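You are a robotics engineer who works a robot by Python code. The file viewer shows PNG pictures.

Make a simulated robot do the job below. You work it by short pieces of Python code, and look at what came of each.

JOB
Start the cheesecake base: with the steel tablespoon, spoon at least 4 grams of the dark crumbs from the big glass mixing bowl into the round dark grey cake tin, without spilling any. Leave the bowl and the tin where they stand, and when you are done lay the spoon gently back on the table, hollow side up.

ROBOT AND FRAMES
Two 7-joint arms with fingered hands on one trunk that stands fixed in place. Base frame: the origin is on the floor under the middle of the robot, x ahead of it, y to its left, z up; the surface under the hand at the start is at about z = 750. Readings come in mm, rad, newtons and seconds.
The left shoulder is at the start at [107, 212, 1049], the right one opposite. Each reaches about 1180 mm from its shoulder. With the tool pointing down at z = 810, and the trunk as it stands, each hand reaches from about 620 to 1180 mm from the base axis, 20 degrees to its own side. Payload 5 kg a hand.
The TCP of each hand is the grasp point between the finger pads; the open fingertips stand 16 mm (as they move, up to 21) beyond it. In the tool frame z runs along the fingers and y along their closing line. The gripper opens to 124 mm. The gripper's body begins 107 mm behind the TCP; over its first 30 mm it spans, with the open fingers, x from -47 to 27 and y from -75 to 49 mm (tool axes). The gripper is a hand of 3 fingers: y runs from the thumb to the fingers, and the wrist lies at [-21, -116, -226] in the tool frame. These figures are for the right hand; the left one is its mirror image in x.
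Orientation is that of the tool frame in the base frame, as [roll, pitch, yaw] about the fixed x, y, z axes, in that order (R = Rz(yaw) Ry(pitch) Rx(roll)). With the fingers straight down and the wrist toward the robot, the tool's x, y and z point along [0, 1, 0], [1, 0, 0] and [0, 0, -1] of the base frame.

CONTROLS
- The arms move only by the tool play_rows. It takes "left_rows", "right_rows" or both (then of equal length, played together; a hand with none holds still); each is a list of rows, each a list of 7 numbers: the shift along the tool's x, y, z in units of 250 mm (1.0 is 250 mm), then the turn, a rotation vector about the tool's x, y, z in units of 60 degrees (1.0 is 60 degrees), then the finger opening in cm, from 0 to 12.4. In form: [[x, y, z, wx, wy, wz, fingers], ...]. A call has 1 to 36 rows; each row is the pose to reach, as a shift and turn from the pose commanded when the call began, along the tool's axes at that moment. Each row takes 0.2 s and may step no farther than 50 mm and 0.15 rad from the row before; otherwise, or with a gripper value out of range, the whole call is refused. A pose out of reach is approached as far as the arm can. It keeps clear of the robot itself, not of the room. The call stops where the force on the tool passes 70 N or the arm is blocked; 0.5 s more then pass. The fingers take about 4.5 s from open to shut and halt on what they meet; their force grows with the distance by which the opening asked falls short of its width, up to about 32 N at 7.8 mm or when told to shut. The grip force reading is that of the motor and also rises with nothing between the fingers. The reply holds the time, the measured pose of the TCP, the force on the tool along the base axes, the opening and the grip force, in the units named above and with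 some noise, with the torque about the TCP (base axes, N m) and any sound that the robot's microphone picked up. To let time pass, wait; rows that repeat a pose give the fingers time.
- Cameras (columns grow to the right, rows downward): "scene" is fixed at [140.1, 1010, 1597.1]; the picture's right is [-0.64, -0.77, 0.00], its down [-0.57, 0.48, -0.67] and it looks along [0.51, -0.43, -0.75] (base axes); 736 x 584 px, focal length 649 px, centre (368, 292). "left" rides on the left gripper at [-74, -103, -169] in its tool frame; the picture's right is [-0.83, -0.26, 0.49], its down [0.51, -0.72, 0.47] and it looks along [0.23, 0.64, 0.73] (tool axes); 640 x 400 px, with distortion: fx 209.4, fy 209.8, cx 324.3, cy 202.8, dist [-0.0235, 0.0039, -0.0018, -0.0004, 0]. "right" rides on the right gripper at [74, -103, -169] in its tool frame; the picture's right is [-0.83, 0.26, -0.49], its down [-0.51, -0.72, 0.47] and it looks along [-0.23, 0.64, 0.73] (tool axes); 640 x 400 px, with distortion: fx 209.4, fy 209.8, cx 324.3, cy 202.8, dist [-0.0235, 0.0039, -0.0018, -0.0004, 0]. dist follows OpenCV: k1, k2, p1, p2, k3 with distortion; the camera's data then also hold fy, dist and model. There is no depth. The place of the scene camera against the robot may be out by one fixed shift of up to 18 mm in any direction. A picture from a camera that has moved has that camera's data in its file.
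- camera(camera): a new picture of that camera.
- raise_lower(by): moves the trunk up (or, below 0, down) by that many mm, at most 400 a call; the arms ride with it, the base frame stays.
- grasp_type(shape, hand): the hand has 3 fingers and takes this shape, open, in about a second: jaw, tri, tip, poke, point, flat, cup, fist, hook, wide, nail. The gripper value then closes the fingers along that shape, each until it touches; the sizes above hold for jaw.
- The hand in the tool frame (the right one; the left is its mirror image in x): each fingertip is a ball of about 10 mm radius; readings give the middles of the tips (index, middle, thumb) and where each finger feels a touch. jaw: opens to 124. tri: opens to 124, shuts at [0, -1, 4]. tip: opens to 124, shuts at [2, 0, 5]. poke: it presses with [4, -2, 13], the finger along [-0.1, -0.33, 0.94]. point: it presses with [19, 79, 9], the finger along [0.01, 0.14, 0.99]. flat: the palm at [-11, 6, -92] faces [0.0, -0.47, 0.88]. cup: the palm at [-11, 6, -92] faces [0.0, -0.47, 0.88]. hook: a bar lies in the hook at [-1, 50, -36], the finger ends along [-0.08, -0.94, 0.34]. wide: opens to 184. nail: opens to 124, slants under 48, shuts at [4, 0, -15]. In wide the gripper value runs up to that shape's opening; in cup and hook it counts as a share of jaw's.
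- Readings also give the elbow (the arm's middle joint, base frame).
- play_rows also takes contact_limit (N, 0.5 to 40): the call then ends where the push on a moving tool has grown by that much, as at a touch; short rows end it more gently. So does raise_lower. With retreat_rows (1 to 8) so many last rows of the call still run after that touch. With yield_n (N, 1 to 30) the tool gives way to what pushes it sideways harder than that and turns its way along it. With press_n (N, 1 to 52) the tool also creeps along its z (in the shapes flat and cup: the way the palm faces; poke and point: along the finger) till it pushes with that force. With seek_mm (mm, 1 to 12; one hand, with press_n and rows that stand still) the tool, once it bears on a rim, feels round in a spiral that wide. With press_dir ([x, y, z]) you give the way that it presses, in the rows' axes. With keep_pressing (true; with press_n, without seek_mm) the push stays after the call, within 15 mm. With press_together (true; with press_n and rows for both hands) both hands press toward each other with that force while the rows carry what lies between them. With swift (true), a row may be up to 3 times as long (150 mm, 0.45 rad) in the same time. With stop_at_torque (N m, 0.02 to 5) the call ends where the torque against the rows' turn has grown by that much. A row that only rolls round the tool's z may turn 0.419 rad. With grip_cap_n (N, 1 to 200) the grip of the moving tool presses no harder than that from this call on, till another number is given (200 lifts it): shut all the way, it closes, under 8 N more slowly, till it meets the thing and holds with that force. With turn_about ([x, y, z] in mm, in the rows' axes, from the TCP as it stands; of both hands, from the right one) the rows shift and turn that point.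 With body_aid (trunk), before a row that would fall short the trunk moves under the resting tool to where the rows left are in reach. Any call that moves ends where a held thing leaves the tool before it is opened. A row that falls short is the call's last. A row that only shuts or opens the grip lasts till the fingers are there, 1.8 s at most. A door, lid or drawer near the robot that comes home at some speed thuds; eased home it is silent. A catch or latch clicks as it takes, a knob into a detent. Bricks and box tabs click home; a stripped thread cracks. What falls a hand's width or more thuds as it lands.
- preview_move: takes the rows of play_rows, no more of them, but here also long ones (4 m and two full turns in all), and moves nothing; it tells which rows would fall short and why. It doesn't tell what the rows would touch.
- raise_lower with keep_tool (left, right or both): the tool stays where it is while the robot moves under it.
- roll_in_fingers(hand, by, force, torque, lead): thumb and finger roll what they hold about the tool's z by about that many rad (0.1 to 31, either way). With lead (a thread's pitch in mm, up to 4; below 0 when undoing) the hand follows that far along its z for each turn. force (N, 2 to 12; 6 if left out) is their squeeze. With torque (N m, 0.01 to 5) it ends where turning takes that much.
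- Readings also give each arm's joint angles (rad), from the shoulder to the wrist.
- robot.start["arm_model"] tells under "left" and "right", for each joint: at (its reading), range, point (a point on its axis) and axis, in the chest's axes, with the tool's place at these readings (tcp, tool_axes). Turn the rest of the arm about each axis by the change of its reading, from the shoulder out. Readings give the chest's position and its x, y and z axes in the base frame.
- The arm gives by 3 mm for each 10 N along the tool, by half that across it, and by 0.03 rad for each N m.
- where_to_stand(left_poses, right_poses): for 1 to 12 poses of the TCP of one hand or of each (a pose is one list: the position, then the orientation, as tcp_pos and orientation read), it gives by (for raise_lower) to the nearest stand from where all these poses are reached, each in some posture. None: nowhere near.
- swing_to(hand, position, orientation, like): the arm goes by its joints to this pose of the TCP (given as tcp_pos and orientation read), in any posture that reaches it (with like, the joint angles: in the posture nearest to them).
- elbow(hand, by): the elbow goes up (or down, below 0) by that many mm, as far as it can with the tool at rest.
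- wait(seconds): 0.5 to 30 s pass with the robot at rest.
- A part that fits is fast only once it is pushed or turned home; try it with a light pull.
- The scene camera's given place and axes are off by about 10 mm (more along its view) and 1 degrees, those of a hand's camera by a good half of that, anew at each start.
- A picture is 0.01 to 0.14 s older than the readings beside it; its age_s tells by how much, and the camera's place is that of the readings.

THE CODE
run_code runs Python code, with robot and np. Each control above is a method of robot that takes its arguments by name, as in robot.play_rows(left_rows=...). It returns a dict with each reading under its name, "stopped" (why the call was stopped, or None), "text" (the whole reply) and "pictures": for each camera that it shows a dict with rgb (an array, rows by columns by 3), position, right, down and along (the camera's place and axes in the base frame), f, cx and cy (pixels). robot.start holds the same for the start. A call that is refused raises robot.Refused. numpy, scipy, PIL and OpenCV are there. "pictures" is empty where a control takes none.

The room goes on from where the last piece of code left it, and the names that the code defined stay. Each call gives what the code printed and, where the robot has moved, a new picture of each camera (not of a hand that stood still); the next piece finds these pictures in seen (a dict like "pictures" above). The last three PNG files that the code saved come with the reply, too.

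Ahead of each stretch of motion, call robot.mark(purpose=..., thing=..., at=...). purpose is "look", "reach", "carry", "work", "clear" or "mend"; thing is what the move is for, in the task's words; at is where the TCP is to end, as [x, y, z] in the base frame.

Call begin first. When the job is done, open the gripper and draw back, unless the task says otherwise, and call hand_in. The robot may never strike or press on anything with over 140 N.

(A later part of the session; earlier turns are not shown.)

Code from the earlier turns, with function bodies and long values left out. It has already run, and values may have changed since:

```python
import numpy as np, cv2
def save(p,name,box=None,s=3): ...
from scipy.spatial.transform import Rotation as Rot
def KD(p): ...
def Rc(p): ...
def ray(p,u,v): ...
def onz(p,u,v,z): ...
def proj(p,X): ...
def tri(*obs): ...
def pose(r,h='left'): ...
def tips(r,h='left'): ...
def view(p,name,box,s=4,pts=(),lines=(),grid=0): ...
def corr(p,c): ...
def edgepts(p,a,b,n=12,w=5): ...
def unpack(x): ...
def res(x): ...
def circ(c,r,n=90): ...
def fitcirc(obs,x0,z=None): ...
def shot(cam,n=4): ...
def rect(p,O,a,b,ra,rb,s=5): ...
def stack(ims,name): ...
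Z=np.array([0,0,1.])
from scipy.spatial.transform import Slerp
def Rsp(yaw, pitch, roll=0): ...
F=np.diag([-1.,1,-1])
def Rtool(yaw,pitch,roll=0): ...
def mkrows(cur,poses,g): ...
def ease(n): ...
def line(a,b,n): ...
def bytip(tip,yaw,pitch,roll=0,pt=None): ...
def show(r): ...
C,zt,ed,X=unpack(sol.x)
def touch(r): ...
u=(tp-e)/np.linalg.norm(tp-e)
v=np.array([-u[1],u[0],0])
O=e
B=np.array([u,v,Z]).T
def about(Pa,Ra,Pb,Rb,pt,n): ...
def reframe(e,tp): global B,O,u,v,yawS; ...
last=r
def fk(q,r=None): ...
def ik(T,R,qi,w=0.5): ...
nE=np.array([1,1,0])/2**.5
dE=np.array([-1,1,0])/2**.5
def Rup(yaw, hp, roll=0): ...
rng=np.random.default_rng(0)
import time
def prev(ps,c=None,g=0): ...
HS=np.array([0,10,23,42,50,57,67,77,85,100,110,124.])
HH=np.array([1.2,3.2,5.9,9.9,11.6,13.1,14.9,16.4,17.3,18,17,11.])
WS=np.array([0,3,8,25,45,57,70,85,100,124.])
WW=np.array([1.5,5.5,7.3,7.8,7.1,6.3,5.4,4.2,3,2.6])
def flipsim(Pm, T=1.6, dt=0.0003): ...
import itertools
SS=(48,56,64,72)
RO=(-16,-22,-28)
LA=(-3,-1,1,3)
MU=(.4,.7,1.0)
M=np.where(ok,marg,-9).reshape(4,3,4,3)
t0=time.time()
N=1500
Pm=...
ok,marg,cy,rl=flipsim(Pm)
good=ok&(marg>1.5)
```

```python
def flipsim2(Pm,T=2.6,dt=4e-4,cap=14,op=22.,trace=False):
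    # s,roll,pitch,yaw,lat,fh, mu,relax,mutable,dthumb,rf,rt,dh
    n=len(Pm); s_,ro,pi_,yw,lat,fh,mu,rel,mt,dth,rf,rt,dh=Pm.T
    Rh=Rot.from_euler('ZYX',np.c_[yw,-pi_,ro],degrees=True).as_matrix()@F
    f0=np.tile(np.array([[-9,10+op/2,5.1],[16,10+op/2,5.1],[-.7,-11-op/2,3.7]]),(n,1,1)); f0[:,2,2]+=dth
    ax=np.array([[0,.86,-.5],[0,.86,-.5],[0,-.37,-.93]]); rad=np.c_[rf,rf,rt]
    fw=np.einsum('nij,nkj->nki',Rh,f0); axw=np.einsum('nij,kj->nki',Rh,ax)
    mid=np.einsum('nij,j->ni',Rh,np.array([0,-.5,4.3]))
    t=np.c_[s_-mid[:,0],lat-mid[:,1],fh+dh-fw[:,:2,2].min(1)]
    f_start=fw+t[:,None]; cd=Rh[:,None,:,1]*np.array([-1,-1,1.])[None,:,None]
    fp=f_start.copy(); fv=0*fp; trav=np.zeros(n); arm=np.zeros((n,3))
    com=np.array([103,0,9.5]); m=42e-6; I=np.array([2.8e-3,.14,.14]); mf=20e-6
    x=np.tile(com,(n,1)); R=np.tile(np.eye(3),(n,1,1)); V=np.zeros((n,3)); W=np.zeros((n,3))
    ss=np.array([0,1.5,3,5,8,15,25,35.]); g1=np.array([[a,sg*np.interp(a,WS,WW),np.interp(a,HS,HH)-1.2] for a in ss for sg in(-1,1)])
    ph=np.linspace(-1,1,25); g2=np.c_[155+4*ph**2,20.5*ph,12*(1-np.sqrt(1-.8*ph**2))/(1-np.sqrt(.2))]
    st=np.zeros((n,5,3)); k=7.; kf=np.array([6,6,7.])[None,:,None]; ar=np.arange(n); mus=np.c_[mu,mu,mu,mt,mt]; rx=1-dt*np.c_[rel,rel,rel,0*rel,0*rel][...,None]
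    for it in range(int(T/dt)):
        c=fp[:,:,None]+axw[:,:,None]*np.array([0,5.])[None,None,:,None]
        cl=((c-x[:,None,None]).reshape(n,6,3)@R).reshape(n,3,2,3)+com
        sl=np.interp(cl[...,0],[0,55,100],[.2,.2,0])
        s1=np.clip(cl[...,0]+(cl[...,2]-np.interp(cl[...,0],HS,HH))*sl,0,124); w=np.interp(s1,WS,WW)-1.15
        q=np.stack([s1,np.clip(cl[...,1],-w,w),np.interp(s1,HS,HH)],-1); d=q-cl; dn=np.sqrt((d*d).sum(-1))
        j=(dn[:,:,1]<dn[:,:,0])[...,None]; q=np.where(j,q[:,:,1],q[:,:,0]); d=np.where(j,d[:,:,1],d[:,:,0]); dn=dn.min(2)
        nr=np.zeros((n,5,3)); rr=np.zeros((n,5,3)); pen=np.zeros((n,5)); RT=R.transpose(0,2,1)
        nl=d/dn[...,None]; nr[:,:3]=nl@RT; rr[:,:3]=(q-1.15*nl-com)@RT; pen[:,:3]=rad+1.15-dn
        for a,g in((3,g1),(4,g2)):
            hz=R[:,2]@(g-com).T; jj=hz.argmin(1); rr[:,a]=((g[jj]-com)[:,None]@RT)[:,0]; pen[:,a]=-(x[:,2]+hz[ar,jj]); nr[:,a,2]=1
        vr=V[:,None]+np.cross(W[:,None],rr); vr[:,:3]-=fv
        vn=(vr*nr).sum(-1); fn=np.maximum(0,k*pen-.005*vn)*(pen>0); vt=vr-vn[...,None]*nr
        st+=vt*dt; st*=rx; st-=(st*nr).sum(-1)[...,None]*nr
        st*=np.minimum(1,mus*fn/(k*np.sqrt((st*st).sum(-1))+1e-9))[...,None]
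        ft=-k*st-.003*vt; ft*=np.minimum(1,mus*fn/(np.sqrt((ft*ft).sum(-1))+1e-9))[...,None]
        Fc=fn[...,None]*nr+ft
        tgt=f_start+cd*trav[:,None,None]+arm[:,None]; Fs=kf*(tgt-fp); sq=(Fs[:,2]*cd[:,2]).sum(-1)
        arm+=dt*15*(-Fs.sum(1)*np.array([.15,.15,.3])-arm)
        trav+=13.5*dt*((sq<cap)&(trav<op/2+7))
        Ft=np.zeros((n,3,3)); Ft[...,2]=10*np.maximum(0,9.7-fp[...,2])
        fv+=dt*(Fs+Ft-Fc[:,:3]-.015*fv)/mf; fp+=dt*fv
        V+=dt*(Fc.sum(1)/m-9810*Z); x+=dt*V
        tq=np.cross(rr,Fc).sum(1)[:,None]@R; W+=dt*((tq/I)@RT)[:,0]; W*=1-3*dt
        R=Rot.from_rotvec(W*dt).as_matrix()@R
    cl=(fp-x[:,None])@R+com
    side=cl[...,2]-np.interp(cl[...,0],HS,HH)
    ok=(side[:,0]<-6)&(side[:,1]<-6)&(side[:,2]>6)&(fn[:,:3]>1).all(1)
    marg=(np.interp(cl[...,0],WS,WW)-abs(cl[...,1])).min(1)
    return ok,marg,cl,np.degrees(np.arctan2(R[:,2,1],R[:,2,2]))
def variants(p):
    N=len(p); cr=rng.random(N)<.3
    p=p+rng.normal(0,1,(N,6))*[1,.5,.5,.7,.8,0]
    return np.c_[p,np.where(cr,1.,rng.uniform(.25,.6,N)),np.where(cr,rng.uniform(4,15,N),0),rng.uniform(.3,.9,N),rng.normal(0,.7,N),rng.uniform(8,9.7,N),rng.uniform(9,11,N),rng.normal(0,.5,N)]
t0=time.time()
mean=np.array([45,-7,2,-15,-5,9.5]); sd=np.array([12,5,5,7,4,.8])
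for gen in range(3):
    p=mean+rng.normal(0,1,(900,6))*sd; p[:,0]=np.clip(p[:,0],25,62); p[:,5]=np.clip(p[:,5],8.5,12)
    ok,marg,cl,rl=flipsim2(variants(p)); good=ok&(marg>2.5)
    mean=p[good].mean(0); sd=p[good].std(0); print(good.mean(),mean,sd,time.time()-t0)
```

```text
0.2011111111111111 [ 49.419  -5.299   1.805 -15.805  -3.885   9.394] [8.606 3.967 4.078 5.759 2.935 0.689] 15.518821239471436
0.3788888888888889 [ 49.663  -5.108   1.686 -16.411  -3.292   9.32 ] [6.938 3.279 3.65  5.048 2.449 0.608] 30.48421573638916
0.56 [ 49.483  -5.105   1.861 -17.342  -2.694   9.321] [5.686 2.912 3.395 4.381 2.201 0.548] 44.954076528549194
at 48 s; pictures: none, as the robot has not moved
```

```python
t0=time.time(); cov=np.cov(p[good].T)
for gen in range(4):
    p=rng.multivariate_normal(mean,cov,800); p[:,0]=np.clip(p[:,0],25,62); p[:,5]=np.clip(p[:,5],8.5,12)
    PV=variants(p); ok,marg,cl,rl=flipsim2(PV); good=ok&(marg>3.2)
    mean=p[good].mean(0); cov=np.cov(p[good].T); print(ok.mean(),(ok&(marg>2.5)).mean(),mean,np.sqrt(np.diag(cov)),time.time()-t0)
print(np.corrcoef(p[good].T))
```

```text
0.8675 0.72625 [ 48.928  -5.006   1.895 -17.811  -2.597   9.318] [5.386 2.685 2.881 4.044 2.176 0.538] 12.772568464279175
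0.9225 0.8225 [ 48.536  -4.697   1.982 -18.247  -2.329   9.328] [5.159 2.535 2.76  3.95  2.012 0.498] 26.630892992019653
0.93875 0.88125 [ 48.146  -4.678   1.957 -18.246  -2.314   9.332] [5.212 2.409 2.707 3.955 1.952 0.467] 40.8263795375824
0.955 0.895 [ 47.893  -4.626   2.086 -18.223  -2.276   9.314] [5.05  2.38  2.501 3.981 1.796 0.454] 54.64502429962158
[[ 1.    -0.582  0.405  0.021 -0.222  0.223]
 [-0.582  1.    -0.048  0.022  0.135  0.181]
 [ 0.405 -0.048  1.     0.022 -0.016  0.031]
 [ 0.021  0.022  0.022  1.    -0.499  0.05 ]
 [-0.222  0.135 -0.016 -0.499  1.     0.08 ]
 [ 0.223  0.181  0.031  0.05   0.08   1.   ]]
at 48 s; pictures: none, as the robot has not moved
```

```python
cands=[]
for s in (34,39,44,49,54):
    c=mean+cov[:,0]/cov[0,0]*(s-mean[0]); cands.append(c)
    c=c.copy(); c[1]+=3; cands.append(c)
PV=variants(np.repeat(cands,100,0)); ok,marg,cl,rl=flipsim2(PV)
for i,c in enumerate(cands):
    k=slice(100*i,100*i+100); o=ok[k]
    print(c.round(1),o.mean(),(o&(marg[k]>2.5)).mean(),cl[k][o].mean(0)[:,:2].round(1).tolist(),rl[k][o].mean().round())
```

```text
[ 34.   -0.8  -0.7 -18.4  -1.2   9. ] 0.99 0.99 [[44.6, -0.6], [20.4, 2.2], [32.2, -0.0]] 83.0
[ 34.    2.2  -0.7 -18.4  -1.2   9. ] 0.98 0.98 [[44.7, -1.0], [20.4, 1.5], [32.3, -0.5]] 86.0
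[ 39.   -2.2   0.3 -18.4  -1.6   9.1] 1.0 1.0 [[49.9, -0.9], [25.7, 1.8], [37.4, -0.4]] 81.0
[ 39.    0.8   0.3 -18.4  -1.6   9.1] 1.0 0.98 [[49.6, -1.6], [25.4, 0.8], [37.2, -1.1]] 84.0
[ 44.   -3.6   1.3 -18.3  -2.    9.2] 1.0 1.0 [[54.8, -0.8], [30.6, 1.6], [42.3, -0.5]] 79.0
[ 44.   -0.6   1.3 -18.3  -2.    9.2] 1.0 0.89 [[54.7, -1.8], [30.5, 0.2], [42.2, -1.6]] 83.0
[ 49.   -4.9   2.3 -18.2  -2.4   9.3] 1.0 1.0 [[59.7, -0.6], [35.4, 1.3], [47.2, -0.4]] 77.0
[ 49.   -1.9   2.3 -18.2  -2.4   9.3] 1.0 0.86 [[59.5, -1.8], [35.2, -0.2], [47.0, -1.8]] 81.0
[ 54.   -6.3   3.3 -18.1  -2.8   9.4] 1.0 1.0 [[64.7, -0.3], [40.4, 1.2], [52.3, -0.4]] 76.0
[ 54.   -3.3   3.3 -18.1  -2.8   9.4] 1.0 0.79 [[64.5, -2.0], [40.2, -0.9], [52.1, -2.1]] 80.0
at 48 s; pictures: none, as the robot has not moved
```

```python
cur=pose(last)
reframe((0,1),(194,-3))
def Rhand(yaw,pitchup,roll): return Rot.from_euler('ZYX',[yaw,-pitchup,roll],degrees=True).as_matrix()@F
RJ=Rhand(yawS-18,0,-1)
robot.mark(purpose='mend',thing='steel tablespoon',at=[float(a) for a in O+35*u+50*Z])
dn=(cur[0]-6.5*Z,cur[1])
ps=line(cur,dn,3)+[dn]+[(dn[0]+5*Z,dn[1]),(dn[0]+14*Z,dn[1])]
sl=Slerp([0,1],Rot.from_matrix([dn[1],RJ]))
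ps+=[((dn[0]+14*Z)*(1-a)+a*(O+35*u+50*Z),sl(a).as_matrix()) for a in (.25,.52,.77,.93,1)]
r=robot.play_rows(left_rows=mkrows(cur,ps,[0,0,0,2.4]+[2.4,2.8,3.3,3.8,4.3,4.8,5.3]))
print(r['stopped'])
r=robot.grasp_type(shape='jaw',hand='left'); show(r); last=r
L23=shot('left'); sc23=shot('scene'); R23=shot('right')
stack([rect(corr(L23,C['left']),O+15*Z,u,v,(-20,220),(-40,40)),rect(corr(sc23,C['scene']),O+3*Z,u,v,(-20,220),(-30,30)),rect(corr(R23,C['right']),O+15*Z,u,v,(-20,220),(-40,40))],'a.png')
```

```text
yaw -37.51371294696013 [571.495 537.045 750.   ]
None
stopped: None
t: 52.7
left_tcp_pos: [597.7, 515.6, 799.5]
left_orientation: [-3.125, 0.006, 2.178]
left_contact_force: [0.7, 0.9, -0.7]
left_torque: [-0.01, -0.05, 0.0]
left_opening: 111.4
left_grasp_force: 0.0
left_shape: jaw
left_fingertips: [[-8.0, 69.5, 3.9], [16.5, 63.4, 4.9], [-1.2, -70.6, 2.8]]
left_joint angles: [0.068, 1.442, 0.607, 2.244, 0.904, -1.414, 1.232]
left_elbow: [108.6, 686.6, 996.3]
at 53 s; pictures: scene, left, a.png
```

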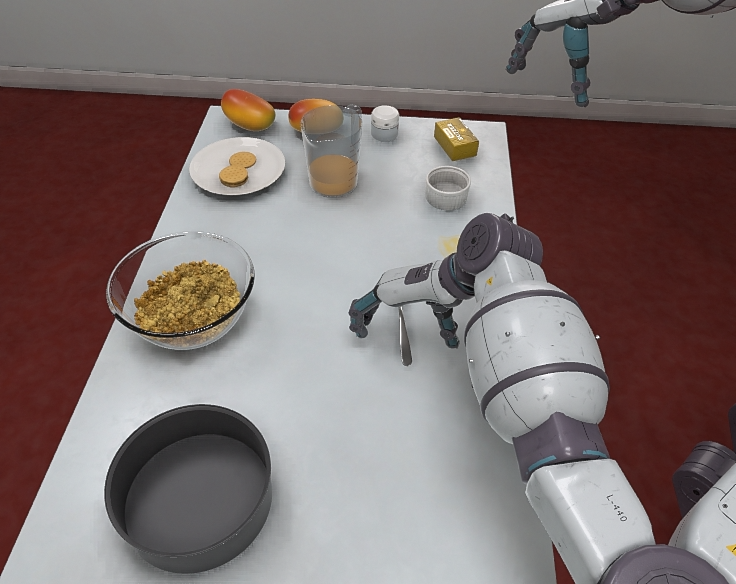

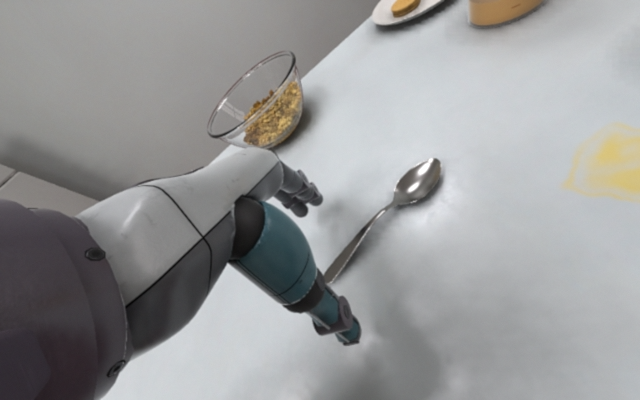

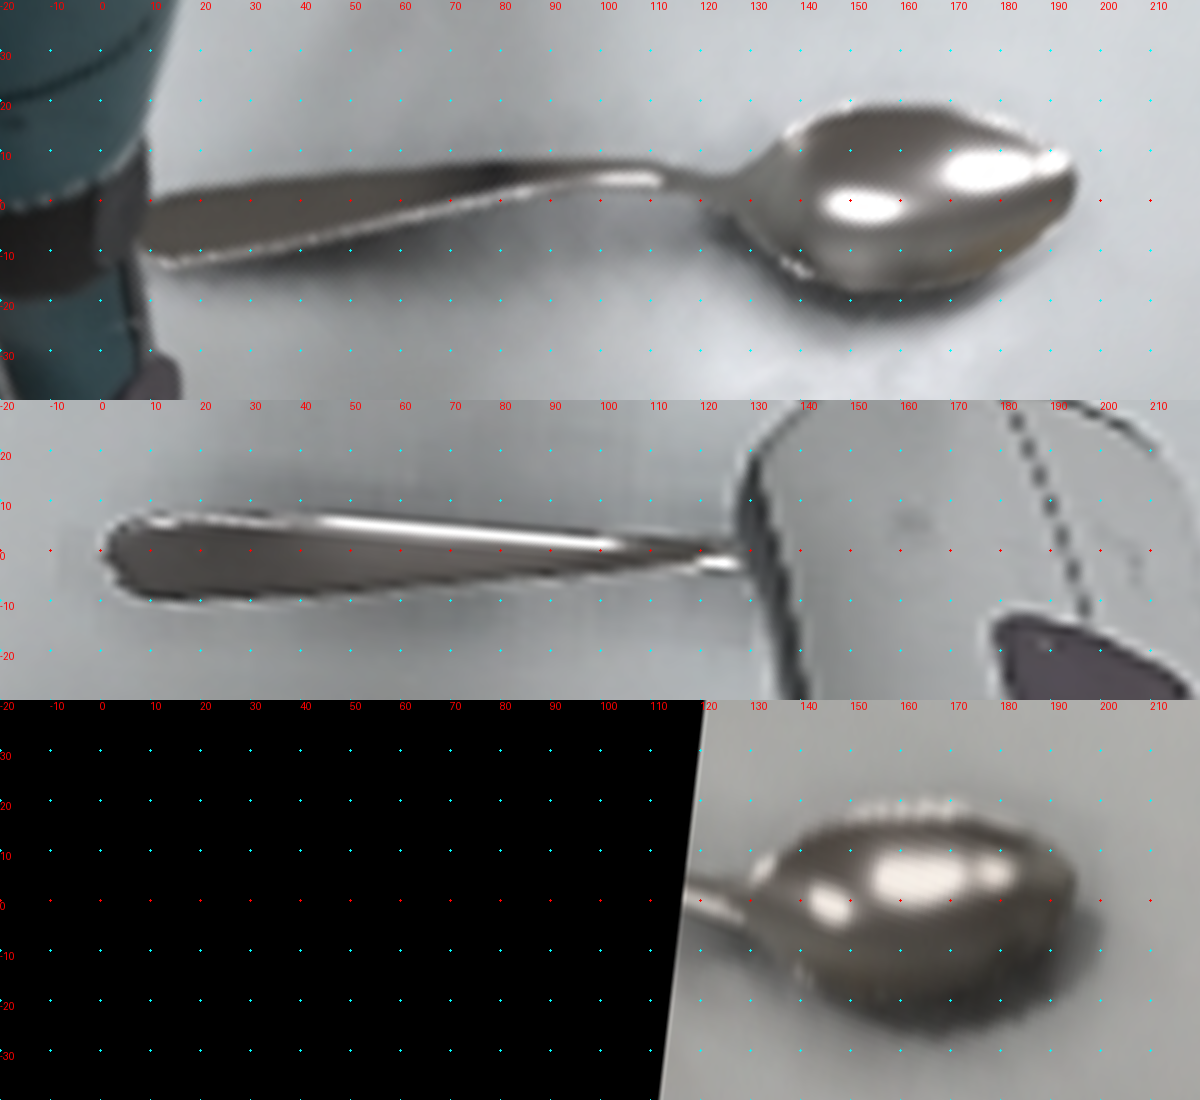

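```python
import inspect
def flipsim3(Pm,T=2.8,dt=4e-4,cap=22,op=26.,psi0=-9):
    n=len(Pm); s_,ro,pi_,yw,lat,fh,mu,rel,mt,dth,rf,rt,dh=Pm.T
    Rh=Rot.from_euler('ZYX',np.c_[yw,-pi_,ro],degrees=True).as_matrix()@F
    f0=np.tile(np.array([[-9,10+op/2,5.1],[16,10+op/2,5.1],[-.7,-11-op/2,3.7]]),(n,1,1)); f0[:,2,2]+=dth
    ax=np.array([[0,.86,-.5],[0,.86,-.5],[0,-.37,-.93]]); rad=np.c_[rf,rf,rt]
    fw=np.einsum('nij,nkj->nki',Rh,f0); axw=np.einsum('nij,kj->nki',Rh,ax)
    mid=np.einsum('nij,j->ni',Rh,np.array([0,-.5,4.3]))
    t=np.c_[s_-mid[:,0],lat-mid[:,1],fh+dh-fw[:,:2,2].min(1)]
    f_start=fw+t[:,None]; cd=Rh[:,None,:,1]*np.array([-1,-1,1.])[None,:,None]
    fp=f_start.copy(); fv=0*fp; trav=np.zeros(n); arm=np.zeros((n,3))
    com=np.array([103,0,9.5]); m=42e-6; I=np.array([2.8e-3,.14,.14]); mf=20e-6
    R0_=Rsp(0,0,psi0); x=np.tile(R0_@com+[0,-1.2,.3],(n,1)); R=np.tile(R0_,(n,1,1)); V=np.zeros((n,3)); W=np.zeros((n,3))
    ss=np.array([0,1.5,3,5,8,15,25,35.]); g1=np.array([[a,sg*np.interp(a,WS,WW),np.interp(a,HS,HH)-1.2] for a in ss for sg in(-1,1)])
    g2=np.array([[157,sg*a,b] for a,b in((0,0),(7.5,1.2),(14,4.5),(18.5,8.5),(20.5,12)) for sg in(-1,1)])
    st=np.zeros((n,5,3)); k=7.; kf=np.array([6,6,7.])[None,:,None]; ar=np.arange(n); mus=np.c_[mu,mu,mu,mt,mt]; rx=1-dt*np.c_[rel,rel,rel,0*rel,0*rel][...,None]
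    for it in range(int(T/dt)):
        c=fp[:,:,None]+axw[:,:,None]*np.array([0,5.])[None,None,:,None]
        cl=((c-x[:,None,None]).reshape(n,6,3)@R).reshape(n,3,2,3)+com
        sl=np.interp(cl[...,0],[0,55,100],[.2,.2,0])
        s1=np.clip(cl[...,0]+(cl[...,2]-np.interp(cl[...,0],HS,HH))*sl,0,124); w=np.interp(s1,WS,WW)-1.15
        q=np.stack([s1,np.clip(cl[...,1],-w,w),np.interp(s1,HS,HH)],-1); d=q-cl; dn=np.sqrt((d*d).sum(-1))
        j=(dn[:,:,1]<dn[:,:,0])[...,None]; q=np.where(j,q[:,:,1],q[:,:,0]); d=np.where(j,d[:,:,1],d[:,:,0]); dn=dn.min(2)
        nr=np.zeros((n,5,3)); rr=np.zeros((n,5,3)); pen=np.zeros((n,5)); RT=R.transpose(0,2,1)
        nl=d/dn[...,None]; nr[:,:3]=nl@RT; rr[:,:3]=(q-1.15*nl-com)@RT; pen[:,:3]=rad+1.15-dn
        for a,g in((3,g1),(4,g2)):
            hz=R[:,2]@(g-com).T; jj=hz.argmin(1); rr[:,a]=((g[jj]-com)[:,None]@RT)[:,0]; pen[:,a]=-(x[:,2]+hz[ar,jj]); nr[:,a,2]=1
        vr=V[:,None]+np.cross(W[:,None],rr); vr[:,:3]-=fv
        vn=(vr*nr).sum(-1); fn=np.maximum(0,k*pen-.005*vn)*(pen>0); vt=vr-vn[...,None]*nr
        st+=vt*dt; st*=rx; st-=(st*nr).sum(-1)[...,None]*nr
        st*=np.minimum(1,mus*fn/(k*np.sqrt((st*st).sum(-1))+1e-9))[...,None]
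        ft=-k*st-.003*vt; ft*=np.minimum(1,mus*fn/(np.sqrt((ft*ft).sum(-1))+1e-9))[...,None]
        Fc=fn[...,None]*nr+ft
        tgt=f_start+cd*trav[:,None,None]+arm[:,None]; Fs=kf*(tgt-fp); sq=(Fs[:,2]*cd[:,2]).sum(-1)
        arm+=dt*15*(-Fs.sum(1)*np.array([.15,.15,.3])-arm)
        trav+=13.5*dt*((sq<cap)&(trav<op/2+7))
        Ft=np.zeros((n,3,3)); Ft[...,2]=10*np.maximum(0,np.array([9.6,9.6,11.])-fp[...,2])
        fv+=dt*(Fs+Ft-Fc[:,:3]-.015*fv)/mf; fp+=dt*fv
        V+=dt*(Fc.sum(1)/m-9810*Z); x+=dt*V
        tq=np.cross(rr,Fc).sum(1)[:,None]@R; W+=dt*((tq/I)@RT)[:,0]; W*=1-3*dt
        R=Rot.from_rotvec(W*dt).as_matrix()@R
    cl=(fp-x[:,None])@R+com
    side=cl[...,2]-np.interp(cl[...,0],HS,HH)
    ok=(side[:,0]<-5)&(side[:,1]<-5)&(side[:,2]>5)&(fn[:,:3]>1).all(1)
    marg=(np.interp(cl[...,0],WS,WW)-abs(cl[...,1])).min(1)
    return ok,marg,cl,np.degrees(np.arctan2(R[:,2,1],R[:,2,2]))
cands=[[s,ro,0,yw,la,9.3] for s,ro in((32,-1),(36,-2),(42,-3.5)) for yw in(-18,-24) for la in(-1.5,-4.5)]
PV=variants(np.repeat(cands,100,0)); hi=(np.arange(len(PV))%100>=75); PV[hi,6]=rng.uniform(.6,1.1,hi.sum()); PV[hi,7]=0
ok,marg,cl,rl=flipsim3(PV)
for i,c in enumerate(cands):
    k=slice(100*i,100*i+75); o=ok[k]
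    print(c,o.mean().round(2),(o&(marg[k]>2.5)).mean().round(2),'himu',ok[100*i+75:100*i+100].mean(),cl[k][o].mean(0)[:,:2].round(1).tolist())
```

```text
[32, -1, 0, -18, -1.5, 9.3] 0.99 0.96 himu 0.8 [[42.4, -0.1], [18.2, 2.7], [30.2, 0.5]]
[32, -1, 0, -18, -4.5, 9.3] 0.91 0.89 himu 0.76 [[42.0, -0.1], [17.9, 2.7], [29.8, 0.5]]
[32, -1, 0, -24, -1.5, 9.3] 0.99 0.99 himu 0.96 [[42.6, -0.5], [18.3, 2.0], [30.4, 0.2]]
[32, -1, 0, -24, -4.5, 9.3] 0.85 0.84 himu 0.96 [[41.1, -0.2], [16.9, 2.5], [28.9, 0.5]]
[36, -2, 0, -18, -1.5, 9.3] 0.97 0.96 himu 0.88 [[46.6, -0.5], [22.5, 2.4], [34.5, 0.2]]
[36, -2, 0, -18, -4.5, 9.3] 0.95 0.95 himu 0.72 [[46.3, -0.5], [22.2, 2.4], [34.0, 0.2]]
[36, -2, 0, -24, -1.5, 9.3] 0.99 0.99 himu 0.92 [[46.2, -0.8], [22.0, 1.8], [34.1, -0.0]]
[36, -2, 0, -24, -4.5, 9.3] 0.88 0.87 himu 0.8 [[46.0, -0.7], [21.8, 2.0], [33.8, 0.0]]
[42, -3.5, 0, -18, -1.5, 9.3] 1.0 1.0 himu 0.88 [[52.6, -1.0], [28.5, 2.0], [40.4, -0.3]]
[42, -3.5, 0, -18, -4.5, 9.3] 1.0 1.0 himu 0.96 [[52.7, -0.9], [28.6, 2.2], [40.5, -0.1]]
[42, -3.5, 0, -24, -1.5, 9.3] 1.0 1.0 himu 1.0 [[52.8, -1.4], [28.6, 1.4], [40.6, -0.6]]
[42, -3.5, 0, -24, -4.5, 9.3] 0.91 0.91 himu 0.96 [[52.4, -1.2], [28.2, 1.6], [40.2, -0.4]]
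at 53 s; pictures: none, as the robot has not moved
```

```python
cur=pose(last)
RJ=Rhand(yawS-22,0,-1.5); mp=np.array([0,-.5,4.3])
G=O+35*u-1*v+10.6*Z-RJ@mp
robot.mark(purpose='reach',thing='steel tablespoon',at=[float(a) for a in G])
ps=line(cur,(G+5*Z,RJ),15)+[(G+3*Z,RJ),(G+1.2*Z,RJ),(G,RJ)]
r=robot.play_rows(left_rows=mkrows(cur,ps,2.8),contact_limit=4)
show(r); last=r; touch(r)
t,R=pose(r); print((tips(r)-O)@B,(t+R@mp-O)@B)
L24=shot('left'); sc24=shot('scene')
view(sc24,'b.png',(360,290,450,375),10,proj(corr(sc24,C['scene']),tips(r)),grid=10)
```

```text
stopped: None
t: 58.3
left_tcp_pos: [600.2, 514.7, 766.8]
left_orientation: [-3.116, -0.004, 2.102]
left_contact_force: [0.0, 0.6, 2.4]
left_torque: [0.02, -0.06, 0.0]
left_opening: 27.7
left_grasp_force: 0.1
left_shape: jaw
left_fingertips: [[-7.0, 22.9, 5.6], [15.9, 23.9, 5.2], [-0.5, -24.8, 4.2]]
left_touch: [[-14.1, 24.2, 16.2], -, -]
left_joint angles: [0.005, 1.442, 0.59, 2.225, 0.876, -1.316, 1.183]
left_elbow: [106.4, 689.0, 1000.1]
left joints allow a turn about the tool's z of: [4.014, -1.92]
touch-tip: [[-7.1, 1.3, 10.6], None, None]
[[ 51.382  18.222  10.588]
 [ 30.538  27.755  11.054]
 [ 27.479 -23.505  13.234]] [36.131 -0.803 12.514]
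at 58 s; pictures: scene, left, b.png
```

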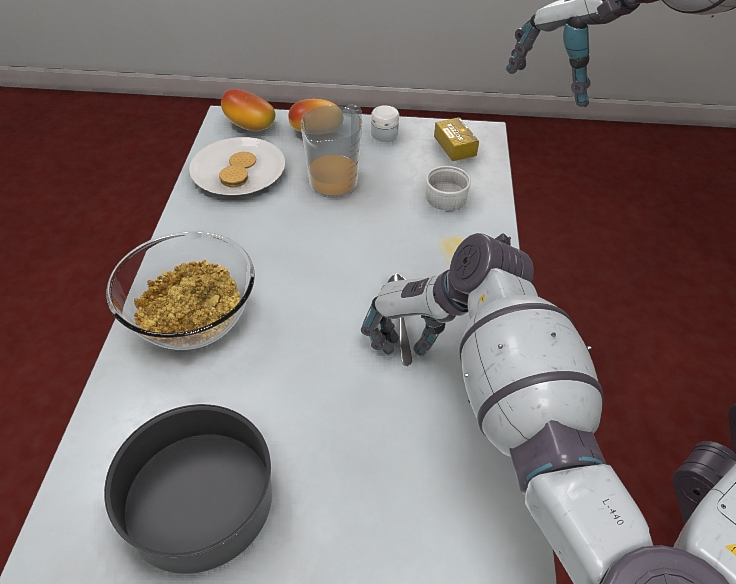

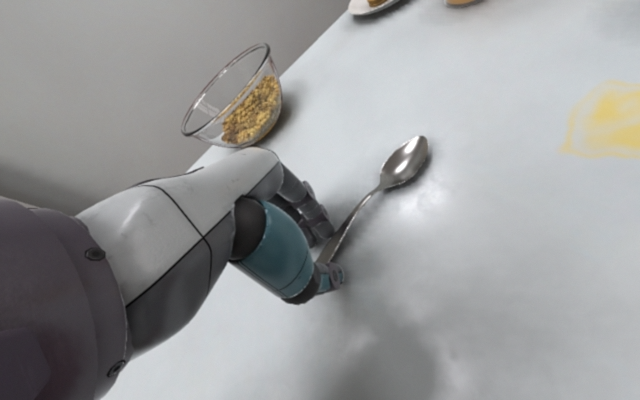

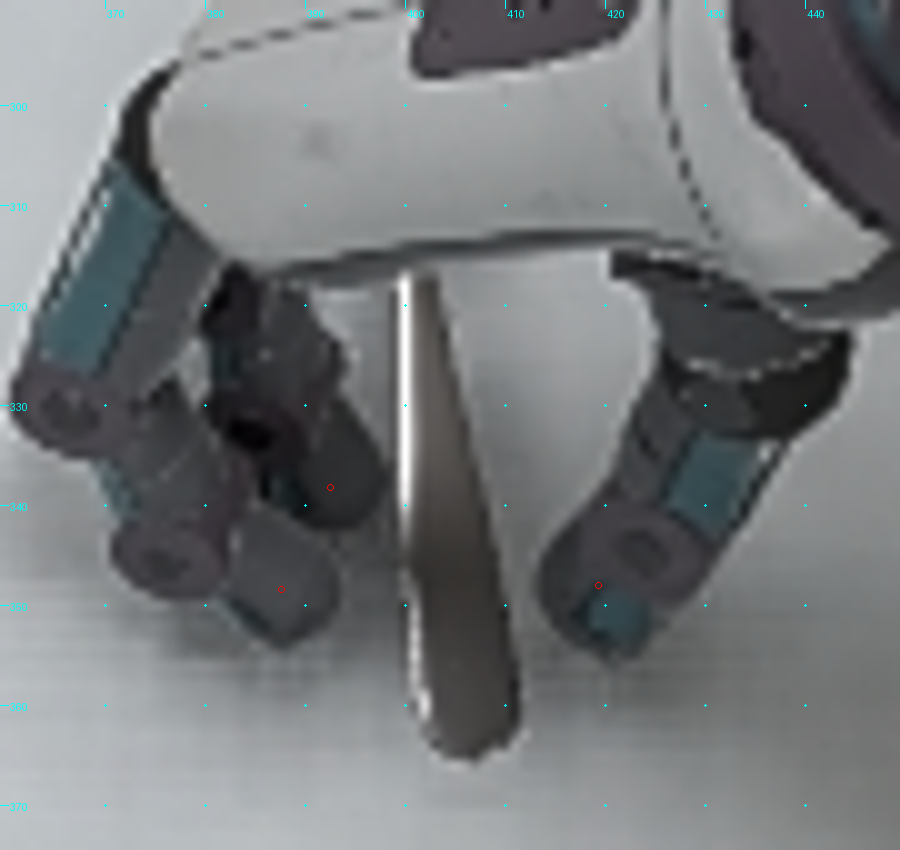

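```python
cands=[[s,-1.5,0,-22,-.8,fh] for s in(36,41,46) for fh in(10,10.6,11.2,11.8)]
PV=variants(np.repeat(cands,100,0)); hi=(np.arange(len(PV))%100>=75); PV[hi,6]=rng.uniform(.6,1.1,hi.sum()); PV[hi,7]=0
ok,marg,cl,rl=flipsim3(PV)
for i,c in enumerate(cands):
    k=slice(100*i,100*i+75); o=ok[k]
    print(c,o.mean().round(2),(o&(marg[k]>2.5)).mean().round(2),'himu',ok[100*i+75:100*i+100].mean(),cl[k][o].mean(0)[:,:2].round(1).tolist())
```

```text
[36, -1.5, 0, -22, -0.8, 10] 0.95 0.93 himu 0.8 [[46.5, -0.1], [22.3, 2.6], [34.3, 0.6]]
[36, -1.5, 0, -22, -0.8, 10.6] 0.92 0.85 himu 0.68 [[46.5, 0.7], [22.4, 3.6], [34.3, 1.2]]
[36, -1.5, 0, -22, -0.8, 11.2] 0.75 0.71 himu 0.6 [[46.3, 1.1], [22.1, 3.8], [34.1, 1.7]]
[36, -1.5, 0, -22, -0.8, 11.8] 0.45 0.35 himu 0.44 [[46.3, 2.2], [22.1, 5.2], [34.0, 2.6]]
[41, -1.5, 0, -22, -0.8, 10] 1.0 0.99 himu 0.96 [[51.8, -0.9], [27.7, 2.1], [39.6, -0.2]]
[41, -1.5, 0, -22, -0.8, 10.6] 0.99 0.99 himu 0.76 [[51.6, -0.2], [27.4, 2.5], [39.3, 0.5]]
[41, -1.5, 0, -22, -0.8, 11.2] 0.88 0.81 himu 0.8 [[51.5, 0.7], [27.4, 3.6], [39.3, 1.2]]
[41, -1.5, 0, -22, -0.8, 11.8] 0.83 0.79 himu 0.72 [[51.6, 1.1], [27.5, 3.9], [39.4, 1.6]]
[46, -1.5, 0, -22, -0.8, 10] 1.0 0.96 himu 1.0 [[56.6, -1.8], [32.5, 1.0], [44.4, -1.1]]
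[46, -1.5, 0, -22, -0.8, 10.6] 0.99 0.96 himu 0.92 [[56.7, -0.9], [32.6, 2.0], [44.4, -0.3]]
[46, -1.5, 0, -22, -0.8, 11.2] 0.97 0.96 himu 0.96 [[56.7, -0.3], [32.6, 2.5], [44.5, 0.3]]
[46, -1.5, 0, -22, -0.8, 11.8] 0.92 0.91 himu 0.8 [[56.6, 0.4], [32.5, 3.3], [44.4, 1.1]]
at 58 s; pictures: none, as the robot has not moved
```

```python
cur=pose(last); tg=(cur[0]+4*u-0.3*Z,cur[1])
robot.mark(purpose='reach',thing='steel tablespoon',at=[float(a) for a in tg[0]])
r=robot.play_rows(left_rows=mkrows(cur,[tg]*3,[2.8,0,0]),grip_cap_n=25)
show(r); last=r; touch(r)
t,R=pose(r); print((tips(r)-O)@B,(t+R@mp-O)@B)
L25=shot('left'); sc25=shot('scene')
view(sc25,'b.png',(360,290,450,375),10,proj(corr(sc25,C['scene']),tips(r)),grid=10)
view(L25,'c.png',(280,110,500,300),5,proj(corr(L25,C['left']),tips(r)),grid=10)
```

```text
stopped: None
t: 60.0
left_tcp_pos: [604.1, 511.5, 766.4]
left_orientation: [-3.117, -0.003, 2.103]
left_contact_force: [0.4, -0.5, 3.6]
left_mean force: [0.46, -0.13, 4.1]
left_torque: [-0.02, 0.0, -0.01]
left_opening: 12.3
left_grasp_force: 4.7
left_shape: jaw
left_fingertips: [[-7.0, 16.9, 3.3], [16.4, 10.3, 3.8], [-1.3, -16.2, 3.2]]
left_touch: [[-10.9, 11.1, 7.2], [13.1, 1.4, 6.7], [-0.3, -9.8, 9.4]]
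left_joint angles: [0.007, 1.459, 0.579, 2.222, 0.878, -1.306, 1.201]
left_elbow: [110.3, 687.0, 1002.2]
left joints allow a turn about the tool's z of: [4.014, -1.92]
touch-tip: [[-3.9, -5.8, 3.9], [-3.3, -8.9, 2.9], [1.0, 6.4, 6.2]]
[[ 54.195  12.565  12.664]
 [ 30.022  15.199  12.397]
 [ 36.521 -15.981  13.595]] [41.18  -0.965 12.114]
at 60 s; pictures: scene, left, b.png, c.png
```

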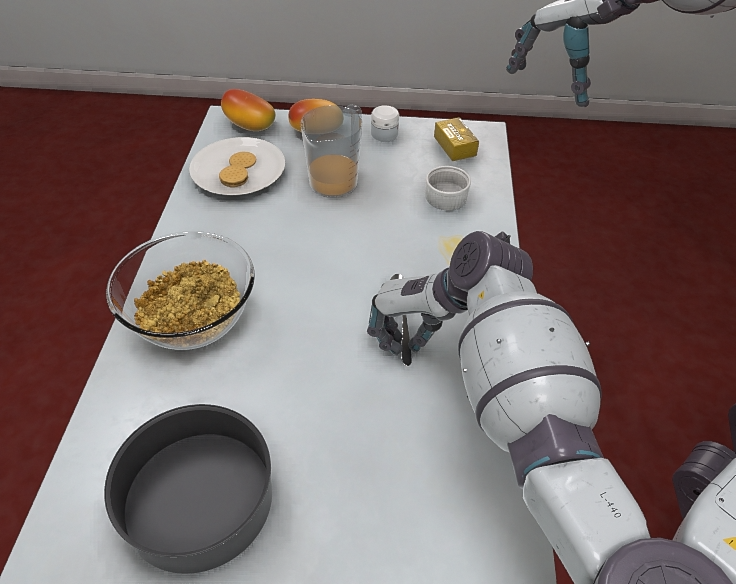

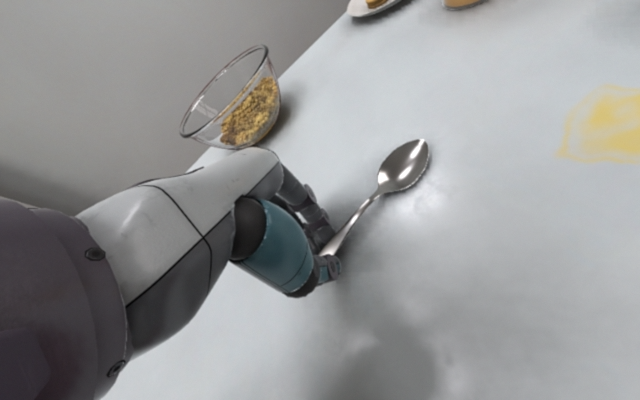

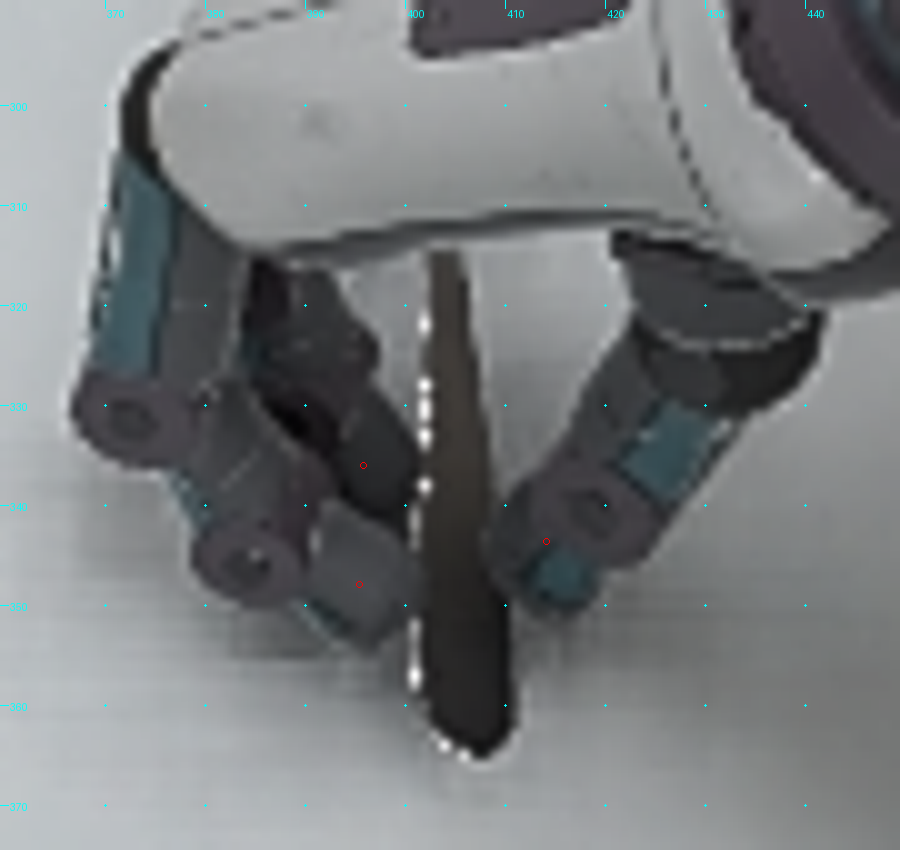

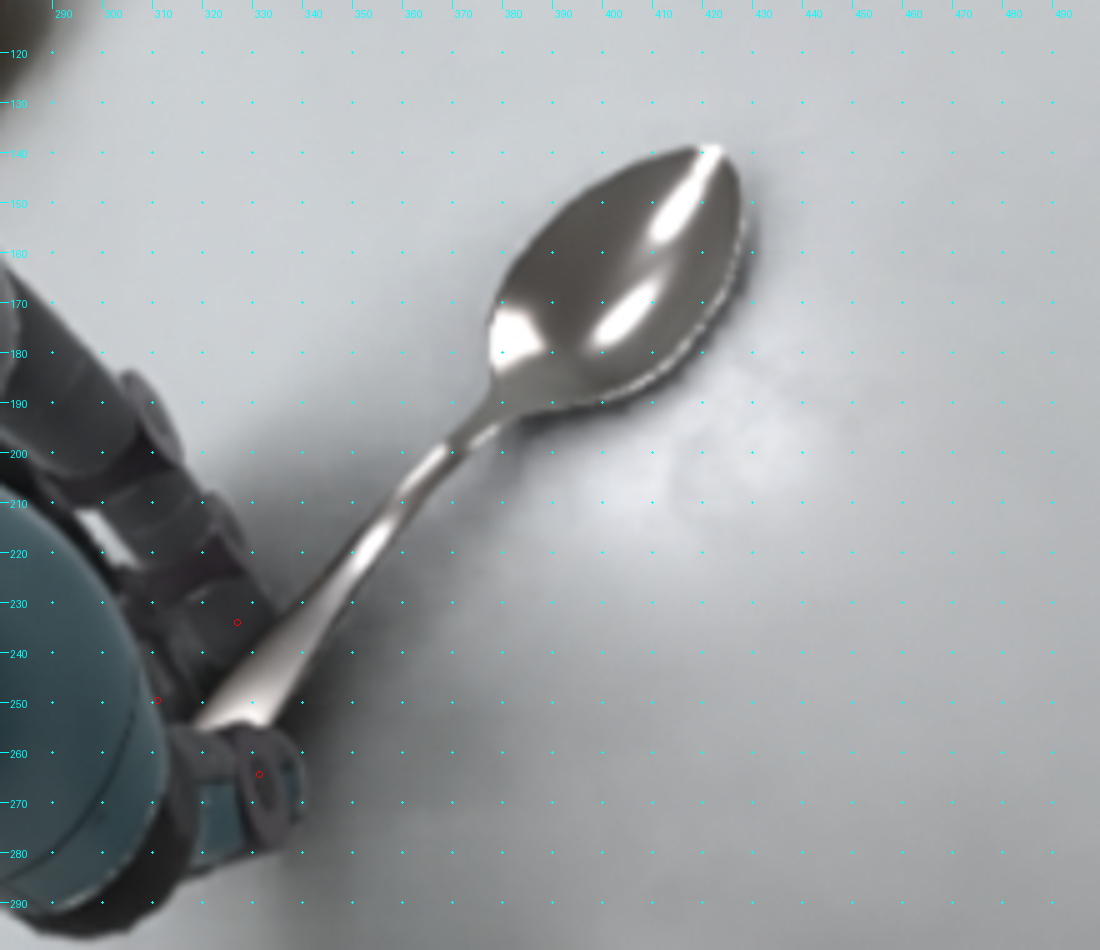

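```python
def flipsim4(Pm,T=3.2,dt=4e-4,op=22.,psi0=0):
    n=len(Pm); s_,ro,pi_,yw,lat,fh,mu,rel,mt,dth,rf,rt,dh=Pm.T
    thr=rng.uniform(.15,1.,(n,1)); share=rng.random((n,1))<.5
    Rh=Rot.from_euler('ZYX',np.c_[yw,-pi_,ro],degrees=True).as_matrix()@F
    f0=np.tile(np.array([[-8,10+op/2,4.5],[16,10+op/2,4.5],[-.7,-11-op/2,3.5]]),(n,1,1)); f0[:,2,2]+=dth
    ax=np.array([[0,.77,-.64],[0,.77,-.64],[0,-.37,-.93]]); rad=np.c_[rf,rf,rt]
    fw=np.einsum('nij,nkj->nki',Rh,f0); axw=np.einsum('nij,kj->nki',Rh,ax)
    mid=np.einsum('nij,j->ni',Rh,np.array([0,-.5,4.3]))
    t=np.c_[s_-mid[:,0],lat-mid[:,1],fh+dh-fw[:,:2,2].min(1)]
    f_start=fw+t[:,None]; cd=Rh[:,None,:,1]*np.array([-1,-1,1.])[None,:,None]
    fp=f_start.copy(); fv=0*fp; trav=np.zeros((n,3)); arm=np.zeros((n,3)); fl=np.zeros((n,3))
    com=np.array([103,0,9.5]); m=42e-6; I=np.array([2.8e-3,.14,.14]); mf=20e-6
    R=Rot.from_euler('x',rng.uniform(-9,9,(n,1)),degrees=True).as_matrix(); x=R@com+[0,0,.3]; x[:,1]=0; V=np.zeros((n,3)); W=np.zeros((n,3))
    ss=np.array([0,1.5,3,5,8,15,25,35.]); g1=np.array([[a,sg*np.interp(a,WS,WW),np.interp(a,HS,HH)-1.2] for a in ss for sg in(-1,1)])
    g2=np.array([[157,sg*a,b] for a,b in((0,0),(7.5,1.2),(14,4.5),(18.5,8.5),(20.5,12)) for sg in(-1,1)])
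    st=np.zeros((n,5,3)); k=7.; kf=np.array([6,6,7.])[None,:,None]; ar=np.arange(n); mus=np.c_[mu,mu,mu,mt,mt]; rx=1-dt*np.c_[rel,rel,rel,0*rel,0*rel][...,None]
    for it in range(int(T/dt)):
        c=fp[:,:,None]+axw[:,:,None]*np.array([0,5.])[None,None,:,None]
        cl=((c-x[:,None,None]).reshape(n,6,3)@R).reshape(n,3,2,3)+com
        sl=np.interp(cl[...,0],[0,55,100],[.2,.2,0])
        s1=np.clip(cl[...,0]+(cl[...,2]-np.interp(cl[...,0],HS,HH))*sl,0,124); w=np.interp(s1,WS,WW)-1.15
        q=np.stack([s1,np.clip(cl[...,1],-w,w),np.interp(s1,HS,HH)],-1); d=q-cl; dn=np.sqrt((d*d).sum(-1))
        j=(dn[:,:,1]<dn[:,:,0])[...,None]; q=np.where(j,q[:,:,1],q[:,:,0]); d=np.where(j,d[:,:,1],d[:,:,0]); dn=dn.min(2)
        nr=np.zeros((n,5,3)); rr=np.zeros((n,5,3)); pen=np.zeros((n,5)); RT=R.transpose(0,2,1)
        nl=d/dn[...,None]; nr[:,:3]=nl@RT; rr[:,:3]=(q-1.15*nl-com)@RT; pen[:,:3]=rad+1.15-dn
        for a,g in((3,g1),(4,g2)):
            hz=R[:,2]@(g-com).T; jj=hz.argmin(1); rr[:,a]=((g[jj]-com)[:,None]@RT)[:,0]; pen[:,a]=-(x[:,2]+hz[ar,jj]); nr[:,a,2]=1
        vr=V[:,None]+np.cross(W[:,None],rr); vr[:,:3]-=fv
        vn=(vr*nr).sum(-1); fn=np.maximum(0,k*pen-.005*vn)*(pen>0); vt=vr-vn[...,None]*nr
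        st+=vt*dt; st*=rx; st-=(st*nr).sum(-1)[...,None]*nr
        st*=np.minimum(1,mus*fn/(k*np.sqrt((st*st).sum(-1))+1e-9))[...,None]
        ft=-k*st-.003*vt; ft*=np.minimum(1,mus*fn/(np.sqrt((ft*ft).sum(-1))+1e-9))[...,None]
        Fc=fn[...,None]*nr+ft
        tgt=f_start+cd*trav[...,None]+arm[:,None]; Fs=kf*(tgt-fp); fl+=dt*40*((Fs*cd).sum(-1)-.2-fl)
        arm+=dt*15*(-Fs.sum(1)*np.array([.15,.15,.3])-arm)
        halt=(fl>thr)|(trav>op/2); al=halt.all(1,keepdims=True)
        go=~halt|(al&np.where(share,fl<np.array([2.5,2.5,5]),fl[:,2:]<5))
        trav+=13.5*dt*(go&(trav<op/2+5))
        Ft=np.zeros((n,3,3)); Ft[...,2]=10*np.maximum(0,np.array([10.2,10.2,12.])-fp[...,2])
        fv+=dt*(Fs+Ft-Fc[:,:3]-.015*fv)/mf; fp+=dt*fv
        V+=dt*(Fc.sum(1)/m-9810*Z); x+=dt*V
        tq=np.cross(rr,Fc).sum(1)[:,None]@R; W+=dt*((tq/I)@RT)[:,0]; W*=1-3*dt
        R=Rot.from_rotvec(W*dt).as_matrix()@R
    cl=(fp-x[:,None])@R+com
    side=cl[...,2]-np.interp(cl[...,0],HS,HH)
    ok=(side[:,0]<-5)&(side[:,1]<-5)&(side[:,2]>5)&(fn[:,:3]>.3).all(1)
    marg=(np.interp(cl[...,0],WS,WW)-abs(cl[...,1])).min(1)
    return ok,marg,cl,np.degrees(np.arctan2(R[:,2,1],R[:,2,2]))
t0=time.time()
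PV=variants(np.repeat([[41,-1.5,0,-22,-1,10.8]],100,0)); ok,marg,cl,rl=flipsim4(PV); print('as tried',ok.mean(),np.median(rl))
mean=np.array([55,-6,3,-12,-1,10.8]); cov=np.diag(np.array([10,5,4,14,3,.01])**2)
for gen in range(5):
    p=rng.multivariate_normal(mean,cov,700); p[:,0]=np.clip(p[:,0],30,68)
    PV=variants(p); ok,marg,cl,rl=flipsim4(PV); good=ok&(marg>2.8)
    mean=p[good].mean(0); cov=np.cov(p[good].T); print(ok.mean(),good.mean(),mean,np.sqrt(np.diag(cov)),time.time()-t0)
print(np.corrcoef(p[good].T))
```

```text
as tried 0.57 57.71010918007846
0.2714285714285714 0.14 [ 56.504  -4.216   2.411 -24.158  -1.137  10.8  ] [7.835 3.919 3.696 8.232 2.636 0.01 ] 15.022334575653076
0.6614285714285715 0.47 [ 56.121  -4.      2.137 -26.307  -0.974  10.8  ] [6.972 3.368 3.163 6.857 2.591 0.011] 27.002886533737183
0.8271428571428572 0.6385714285714286 [ 55.98   -3.874   2.102 -27.961  -0.631  10.799] [6.514 3.213 2.856 6.165 2.358 0.01 ] 41.36679673194885
0.8557142857142858 0.7142857142857143 [ 55.256  -3.533   2.02  -29.062  -0.499  10.799] [6.076 3.141 2.837 5.955 2.334 0.01 ] 56.350300312042236
0.9028571428571428 0.7785714285714286 [ 54.96   -3.176   2.265 -30.225  -0.188  10.799] [6.103 3.185 2.754 5.608 2.407 0.01 ] 71.84855055809021
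[[ 1.    -0.732  0.233  0.159 -0.232 -0.036]
 [-0.732  1.     0.193 -0.161  0.263  0.033]
 [ 0.233  0.193  1.    -0.094  0.097 -0.1  ]
 [ 0.159 -0.161 -0.094  1.    -0.648  0.164]
 [-0.232  0.263  0.097 -0.648  1.    -0.035]
 [-0.036  0.033 -0.1    0.164 -0.035  1.   ]]
at 60 s; pictures: none, as the robot has not moved
```

```python
PV0=variants(np.repeat([[41,-1.5,0,-22,-1,10.8]],300,0)); PV0[:,:6]=[41,-1.5,0,-22,-1,10.8]
PV0[200:,6]=rng.uniform(.6,1.1,100); PV0[200:,7]=0
ok,marg,cl,rl=flipsim4(PV0); bad=(~ok)&(rl>5)&(rl<35); print(bad.sum(),PV0[bad].mean(0)[6:],PV0.mean(0)[6:])
HV=PV0[bad][rng.permutation(bad.sum())[:50],6:]; nv=len(HV)
cands=[[s,ro,2,yw,la,10.8] for s in(48,55,62) for ro in(0,-3,-6) for yw in(-28,-38) for la in (-1.5,1.5)]
PV=variants(np.repeat(cands,nv,0)); PV[:,6:]=np.tile(HV,(len(cands),1))
ok,marg,cl,rl=flipsim4(PV)
for i,c in enumerate(cands):
    k=slice(nv*i,nv*i+nv); o=ok[k]
    print(c,o.mean().round(2),(o&(marg[k]>2.5)).mean().round(2),cl[k][o].mean(0)[:,:2].round(1).tolist() if o.any() else '')
```

```text
163 [ 0.815  1.902  0.605 -0.057  8.909  9.987  0.096] [ 0.711  2.195  0.591 -0.063  8.883 10.002  0.039]
[48, 0, 2, -28, -1.5, 10.8] 0.74 0.64 [[58.6, 0.6], [34.9, 2.1], [44.6, -1.9]]
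[48, 0, 2, -28, 1.5, 10.8] 0.38 0.3 [[58.4, 1.3], [34.7, 3.1], [44.1, -2.3]]
[48, 0, 2, -38, -1.5, 10.8] 0.56 0.56 [[58.5, -1.1], [34.9, 0.2], [45.1, -0.9]]
[48, 0, 2, -38, 1.5, 10.8] 0.98 0.98 [[58.3, -1.0], [34.7, 0.3], [44.9, -0.7]]
[48, -3, 2, -28, -1.5, 10.8] 0.68 0.62 [[58.7, 1.0], [35.0, 2.9], [44.9, -0.4]]
[48, -3, 2, -28, 1.5, 10.8] 0.46 0.3 [[59.3, 3.5], [35.5, 5.8], [44.5, -2.1]]
[48, -3, 2, -38, -1.5, 10.8] 0.5 0.48 [[58.1, -0.6], [34.5, 1.1], [44.7, -0.3]]
[48, -3, 2, -38, 1.5, 10.8] 1.0 1.0 [[57.5, 0.2], [33.9, 2.0], [43.9, 0.6]]
[48, -6, 2, -28, -1.5, 10.8] 0.78 0.4 [[59.1, 4.6], [35.2, 7.6], [43.5, -0.8]]
[48, -6, 2, -28, 1.5, 10.8] 0.48 0.28 [[59.2, 3.9], [35.3, 6.7], [44.0, -0.5]]
[48, -6, 2, -38, -1.5, 10.8] 0.4 0.38 [[57.1, 1.2], [33.5, 3.3], [43.5, 1.6]]
[48, -6, 2, -38, 1.5, 10.8] 0.9 0.82 [[56.7, 1.4], [33.2, 3.6], [43.2, 1.9]]
[55, 0, 2, -28, -1.5, 10.8] 0.88 0.78 [[65.6, -1.8], [41.9, -0.7], [52.7, -2.5]]
[55, 0, 2, -28, 1.5, 10.8] 0.6 0.46 [[65.6, -1.7], [42.0, -0.4], [52.5, -3.2]]
[55, 0, 2, -38, -1.5, 10.8] 0.82 0.76 [[65.3, -2.1], [41.6, -0.8], [51.8, -2.1]]
[55, 0, 2, -38, 1.5, 10.8] 1.0 0.94 [[65.7, -2.3], [42.1, -1.2], [52.5, -2.3]]
[55, -3, 2, -28, -1.5, 10.8] 0.86 0.76 [[65.9, 0.2], [42.1, 2.1], [52.1, -2.2]]
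[55, -3, 2, -28, 1.5, 10.8] 0.64 0.52 [[65.7, 0.3], [42.0, 2.1], [52.0, -2.2]]
[55, -3, 2, -38, -1.5, 10.8] 0.8 0.76 [[65.5, -1.4], [41.9, 0.2], [52.2, -1.5]]
[55, -3, 2, -38, 1.5, 10.8] 1.0 0.96 [[65.4, -1.1], [41.8, 0.5], [52.2, -0.9]]
[55, -6, 2, -28, -1.5, 10.8] 0.9 0.72 [[66.0, 2.0], [42.3, 4.5], [51.7, -1.1]]
[55, -6, 2, -28, 1.5, 10.8] 0.52 0.42 [[65.9, 1.7], [42.2, 4.1], [51.9, -0.6]]
[55, -6, 2, -38, -1.5, 10.8] 0.88 0.82 [[64.9, -0.2], [41.3, 1.9], [51.4, -0.0]]
[55, -6, 2, -38, 1.5, 10.8] 1.0 1.0 [[64.8, 0.2], [41.2, 2.3], [51.4, 0.4]]
[62, 0, 2, -28, -1.5, 10.8] 0.92 0.14 [[71.7, -3.7], [48.0, -2.6], [58.9, -6.5]]
[62, 0, 2, -28, 1.5, 10.8] 0.72 0.16 [[71.4, -3.0], [47.7, -1.8], [58.5, -6.2]]
[62, 0, 2, -38, -1.5, 10.8] 0.98 0.18 [[72.8, -3.6], [49.1, -2.6], [59.3, -4.1]]
[62, 0, 2, -38, 1.5, 10.8] 1.0 0.2 [[72.4, -3.6], [48.7, -2.7], [59.3, -4.4]]
[62, -3, 2, -28, -1.5, 10.8] 0.94 0.46 [[72.5, -1.2], [48.8, 0.5], [59.0, -4.4]]
[62, -3, 2, -28, 1.5, 10.8] 0.8 0.5 [[72.3, -1.8], [48.6, -0.3], [59.3, -3.7]]
[62, -3, 2, -38, -1.5, 10.8] 0.98 0.68 [[72.7, -2.4], [49.1, -0.9], [59.7, -2.6]]
[62, -3, 2, -38, 1.5, 10.8] 1.0 0.68 [[72.5, -2.2], [48.8, -0.8], [59.6, -2.5]]
[62, -6, 2, -28, -1.5, 10.8] 0.94 0.74 [[73.0, 0.8], [49.2, 3.1], [59.0, -3.1]]
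[62, -6, 2, -28, 1.5, 10.8] 0.76 0.66 [[72.1, 0.5], [48.4, 2.7], [58.5, -2.1]]
[62, -6, 2, -38, -1.5, 10.8] 0.96 0.9 [[72.6, -1.2], [48.9, 0.7], [59.5, -1.3]]
[62, -6, 2, -38, 1.5, 10.8] 1.0 0.98 [[72.1, -0.9], [48.5, 1.1], [59.0, -1.0]]
at 60 s; pictures: none, as the robot has not moved
```

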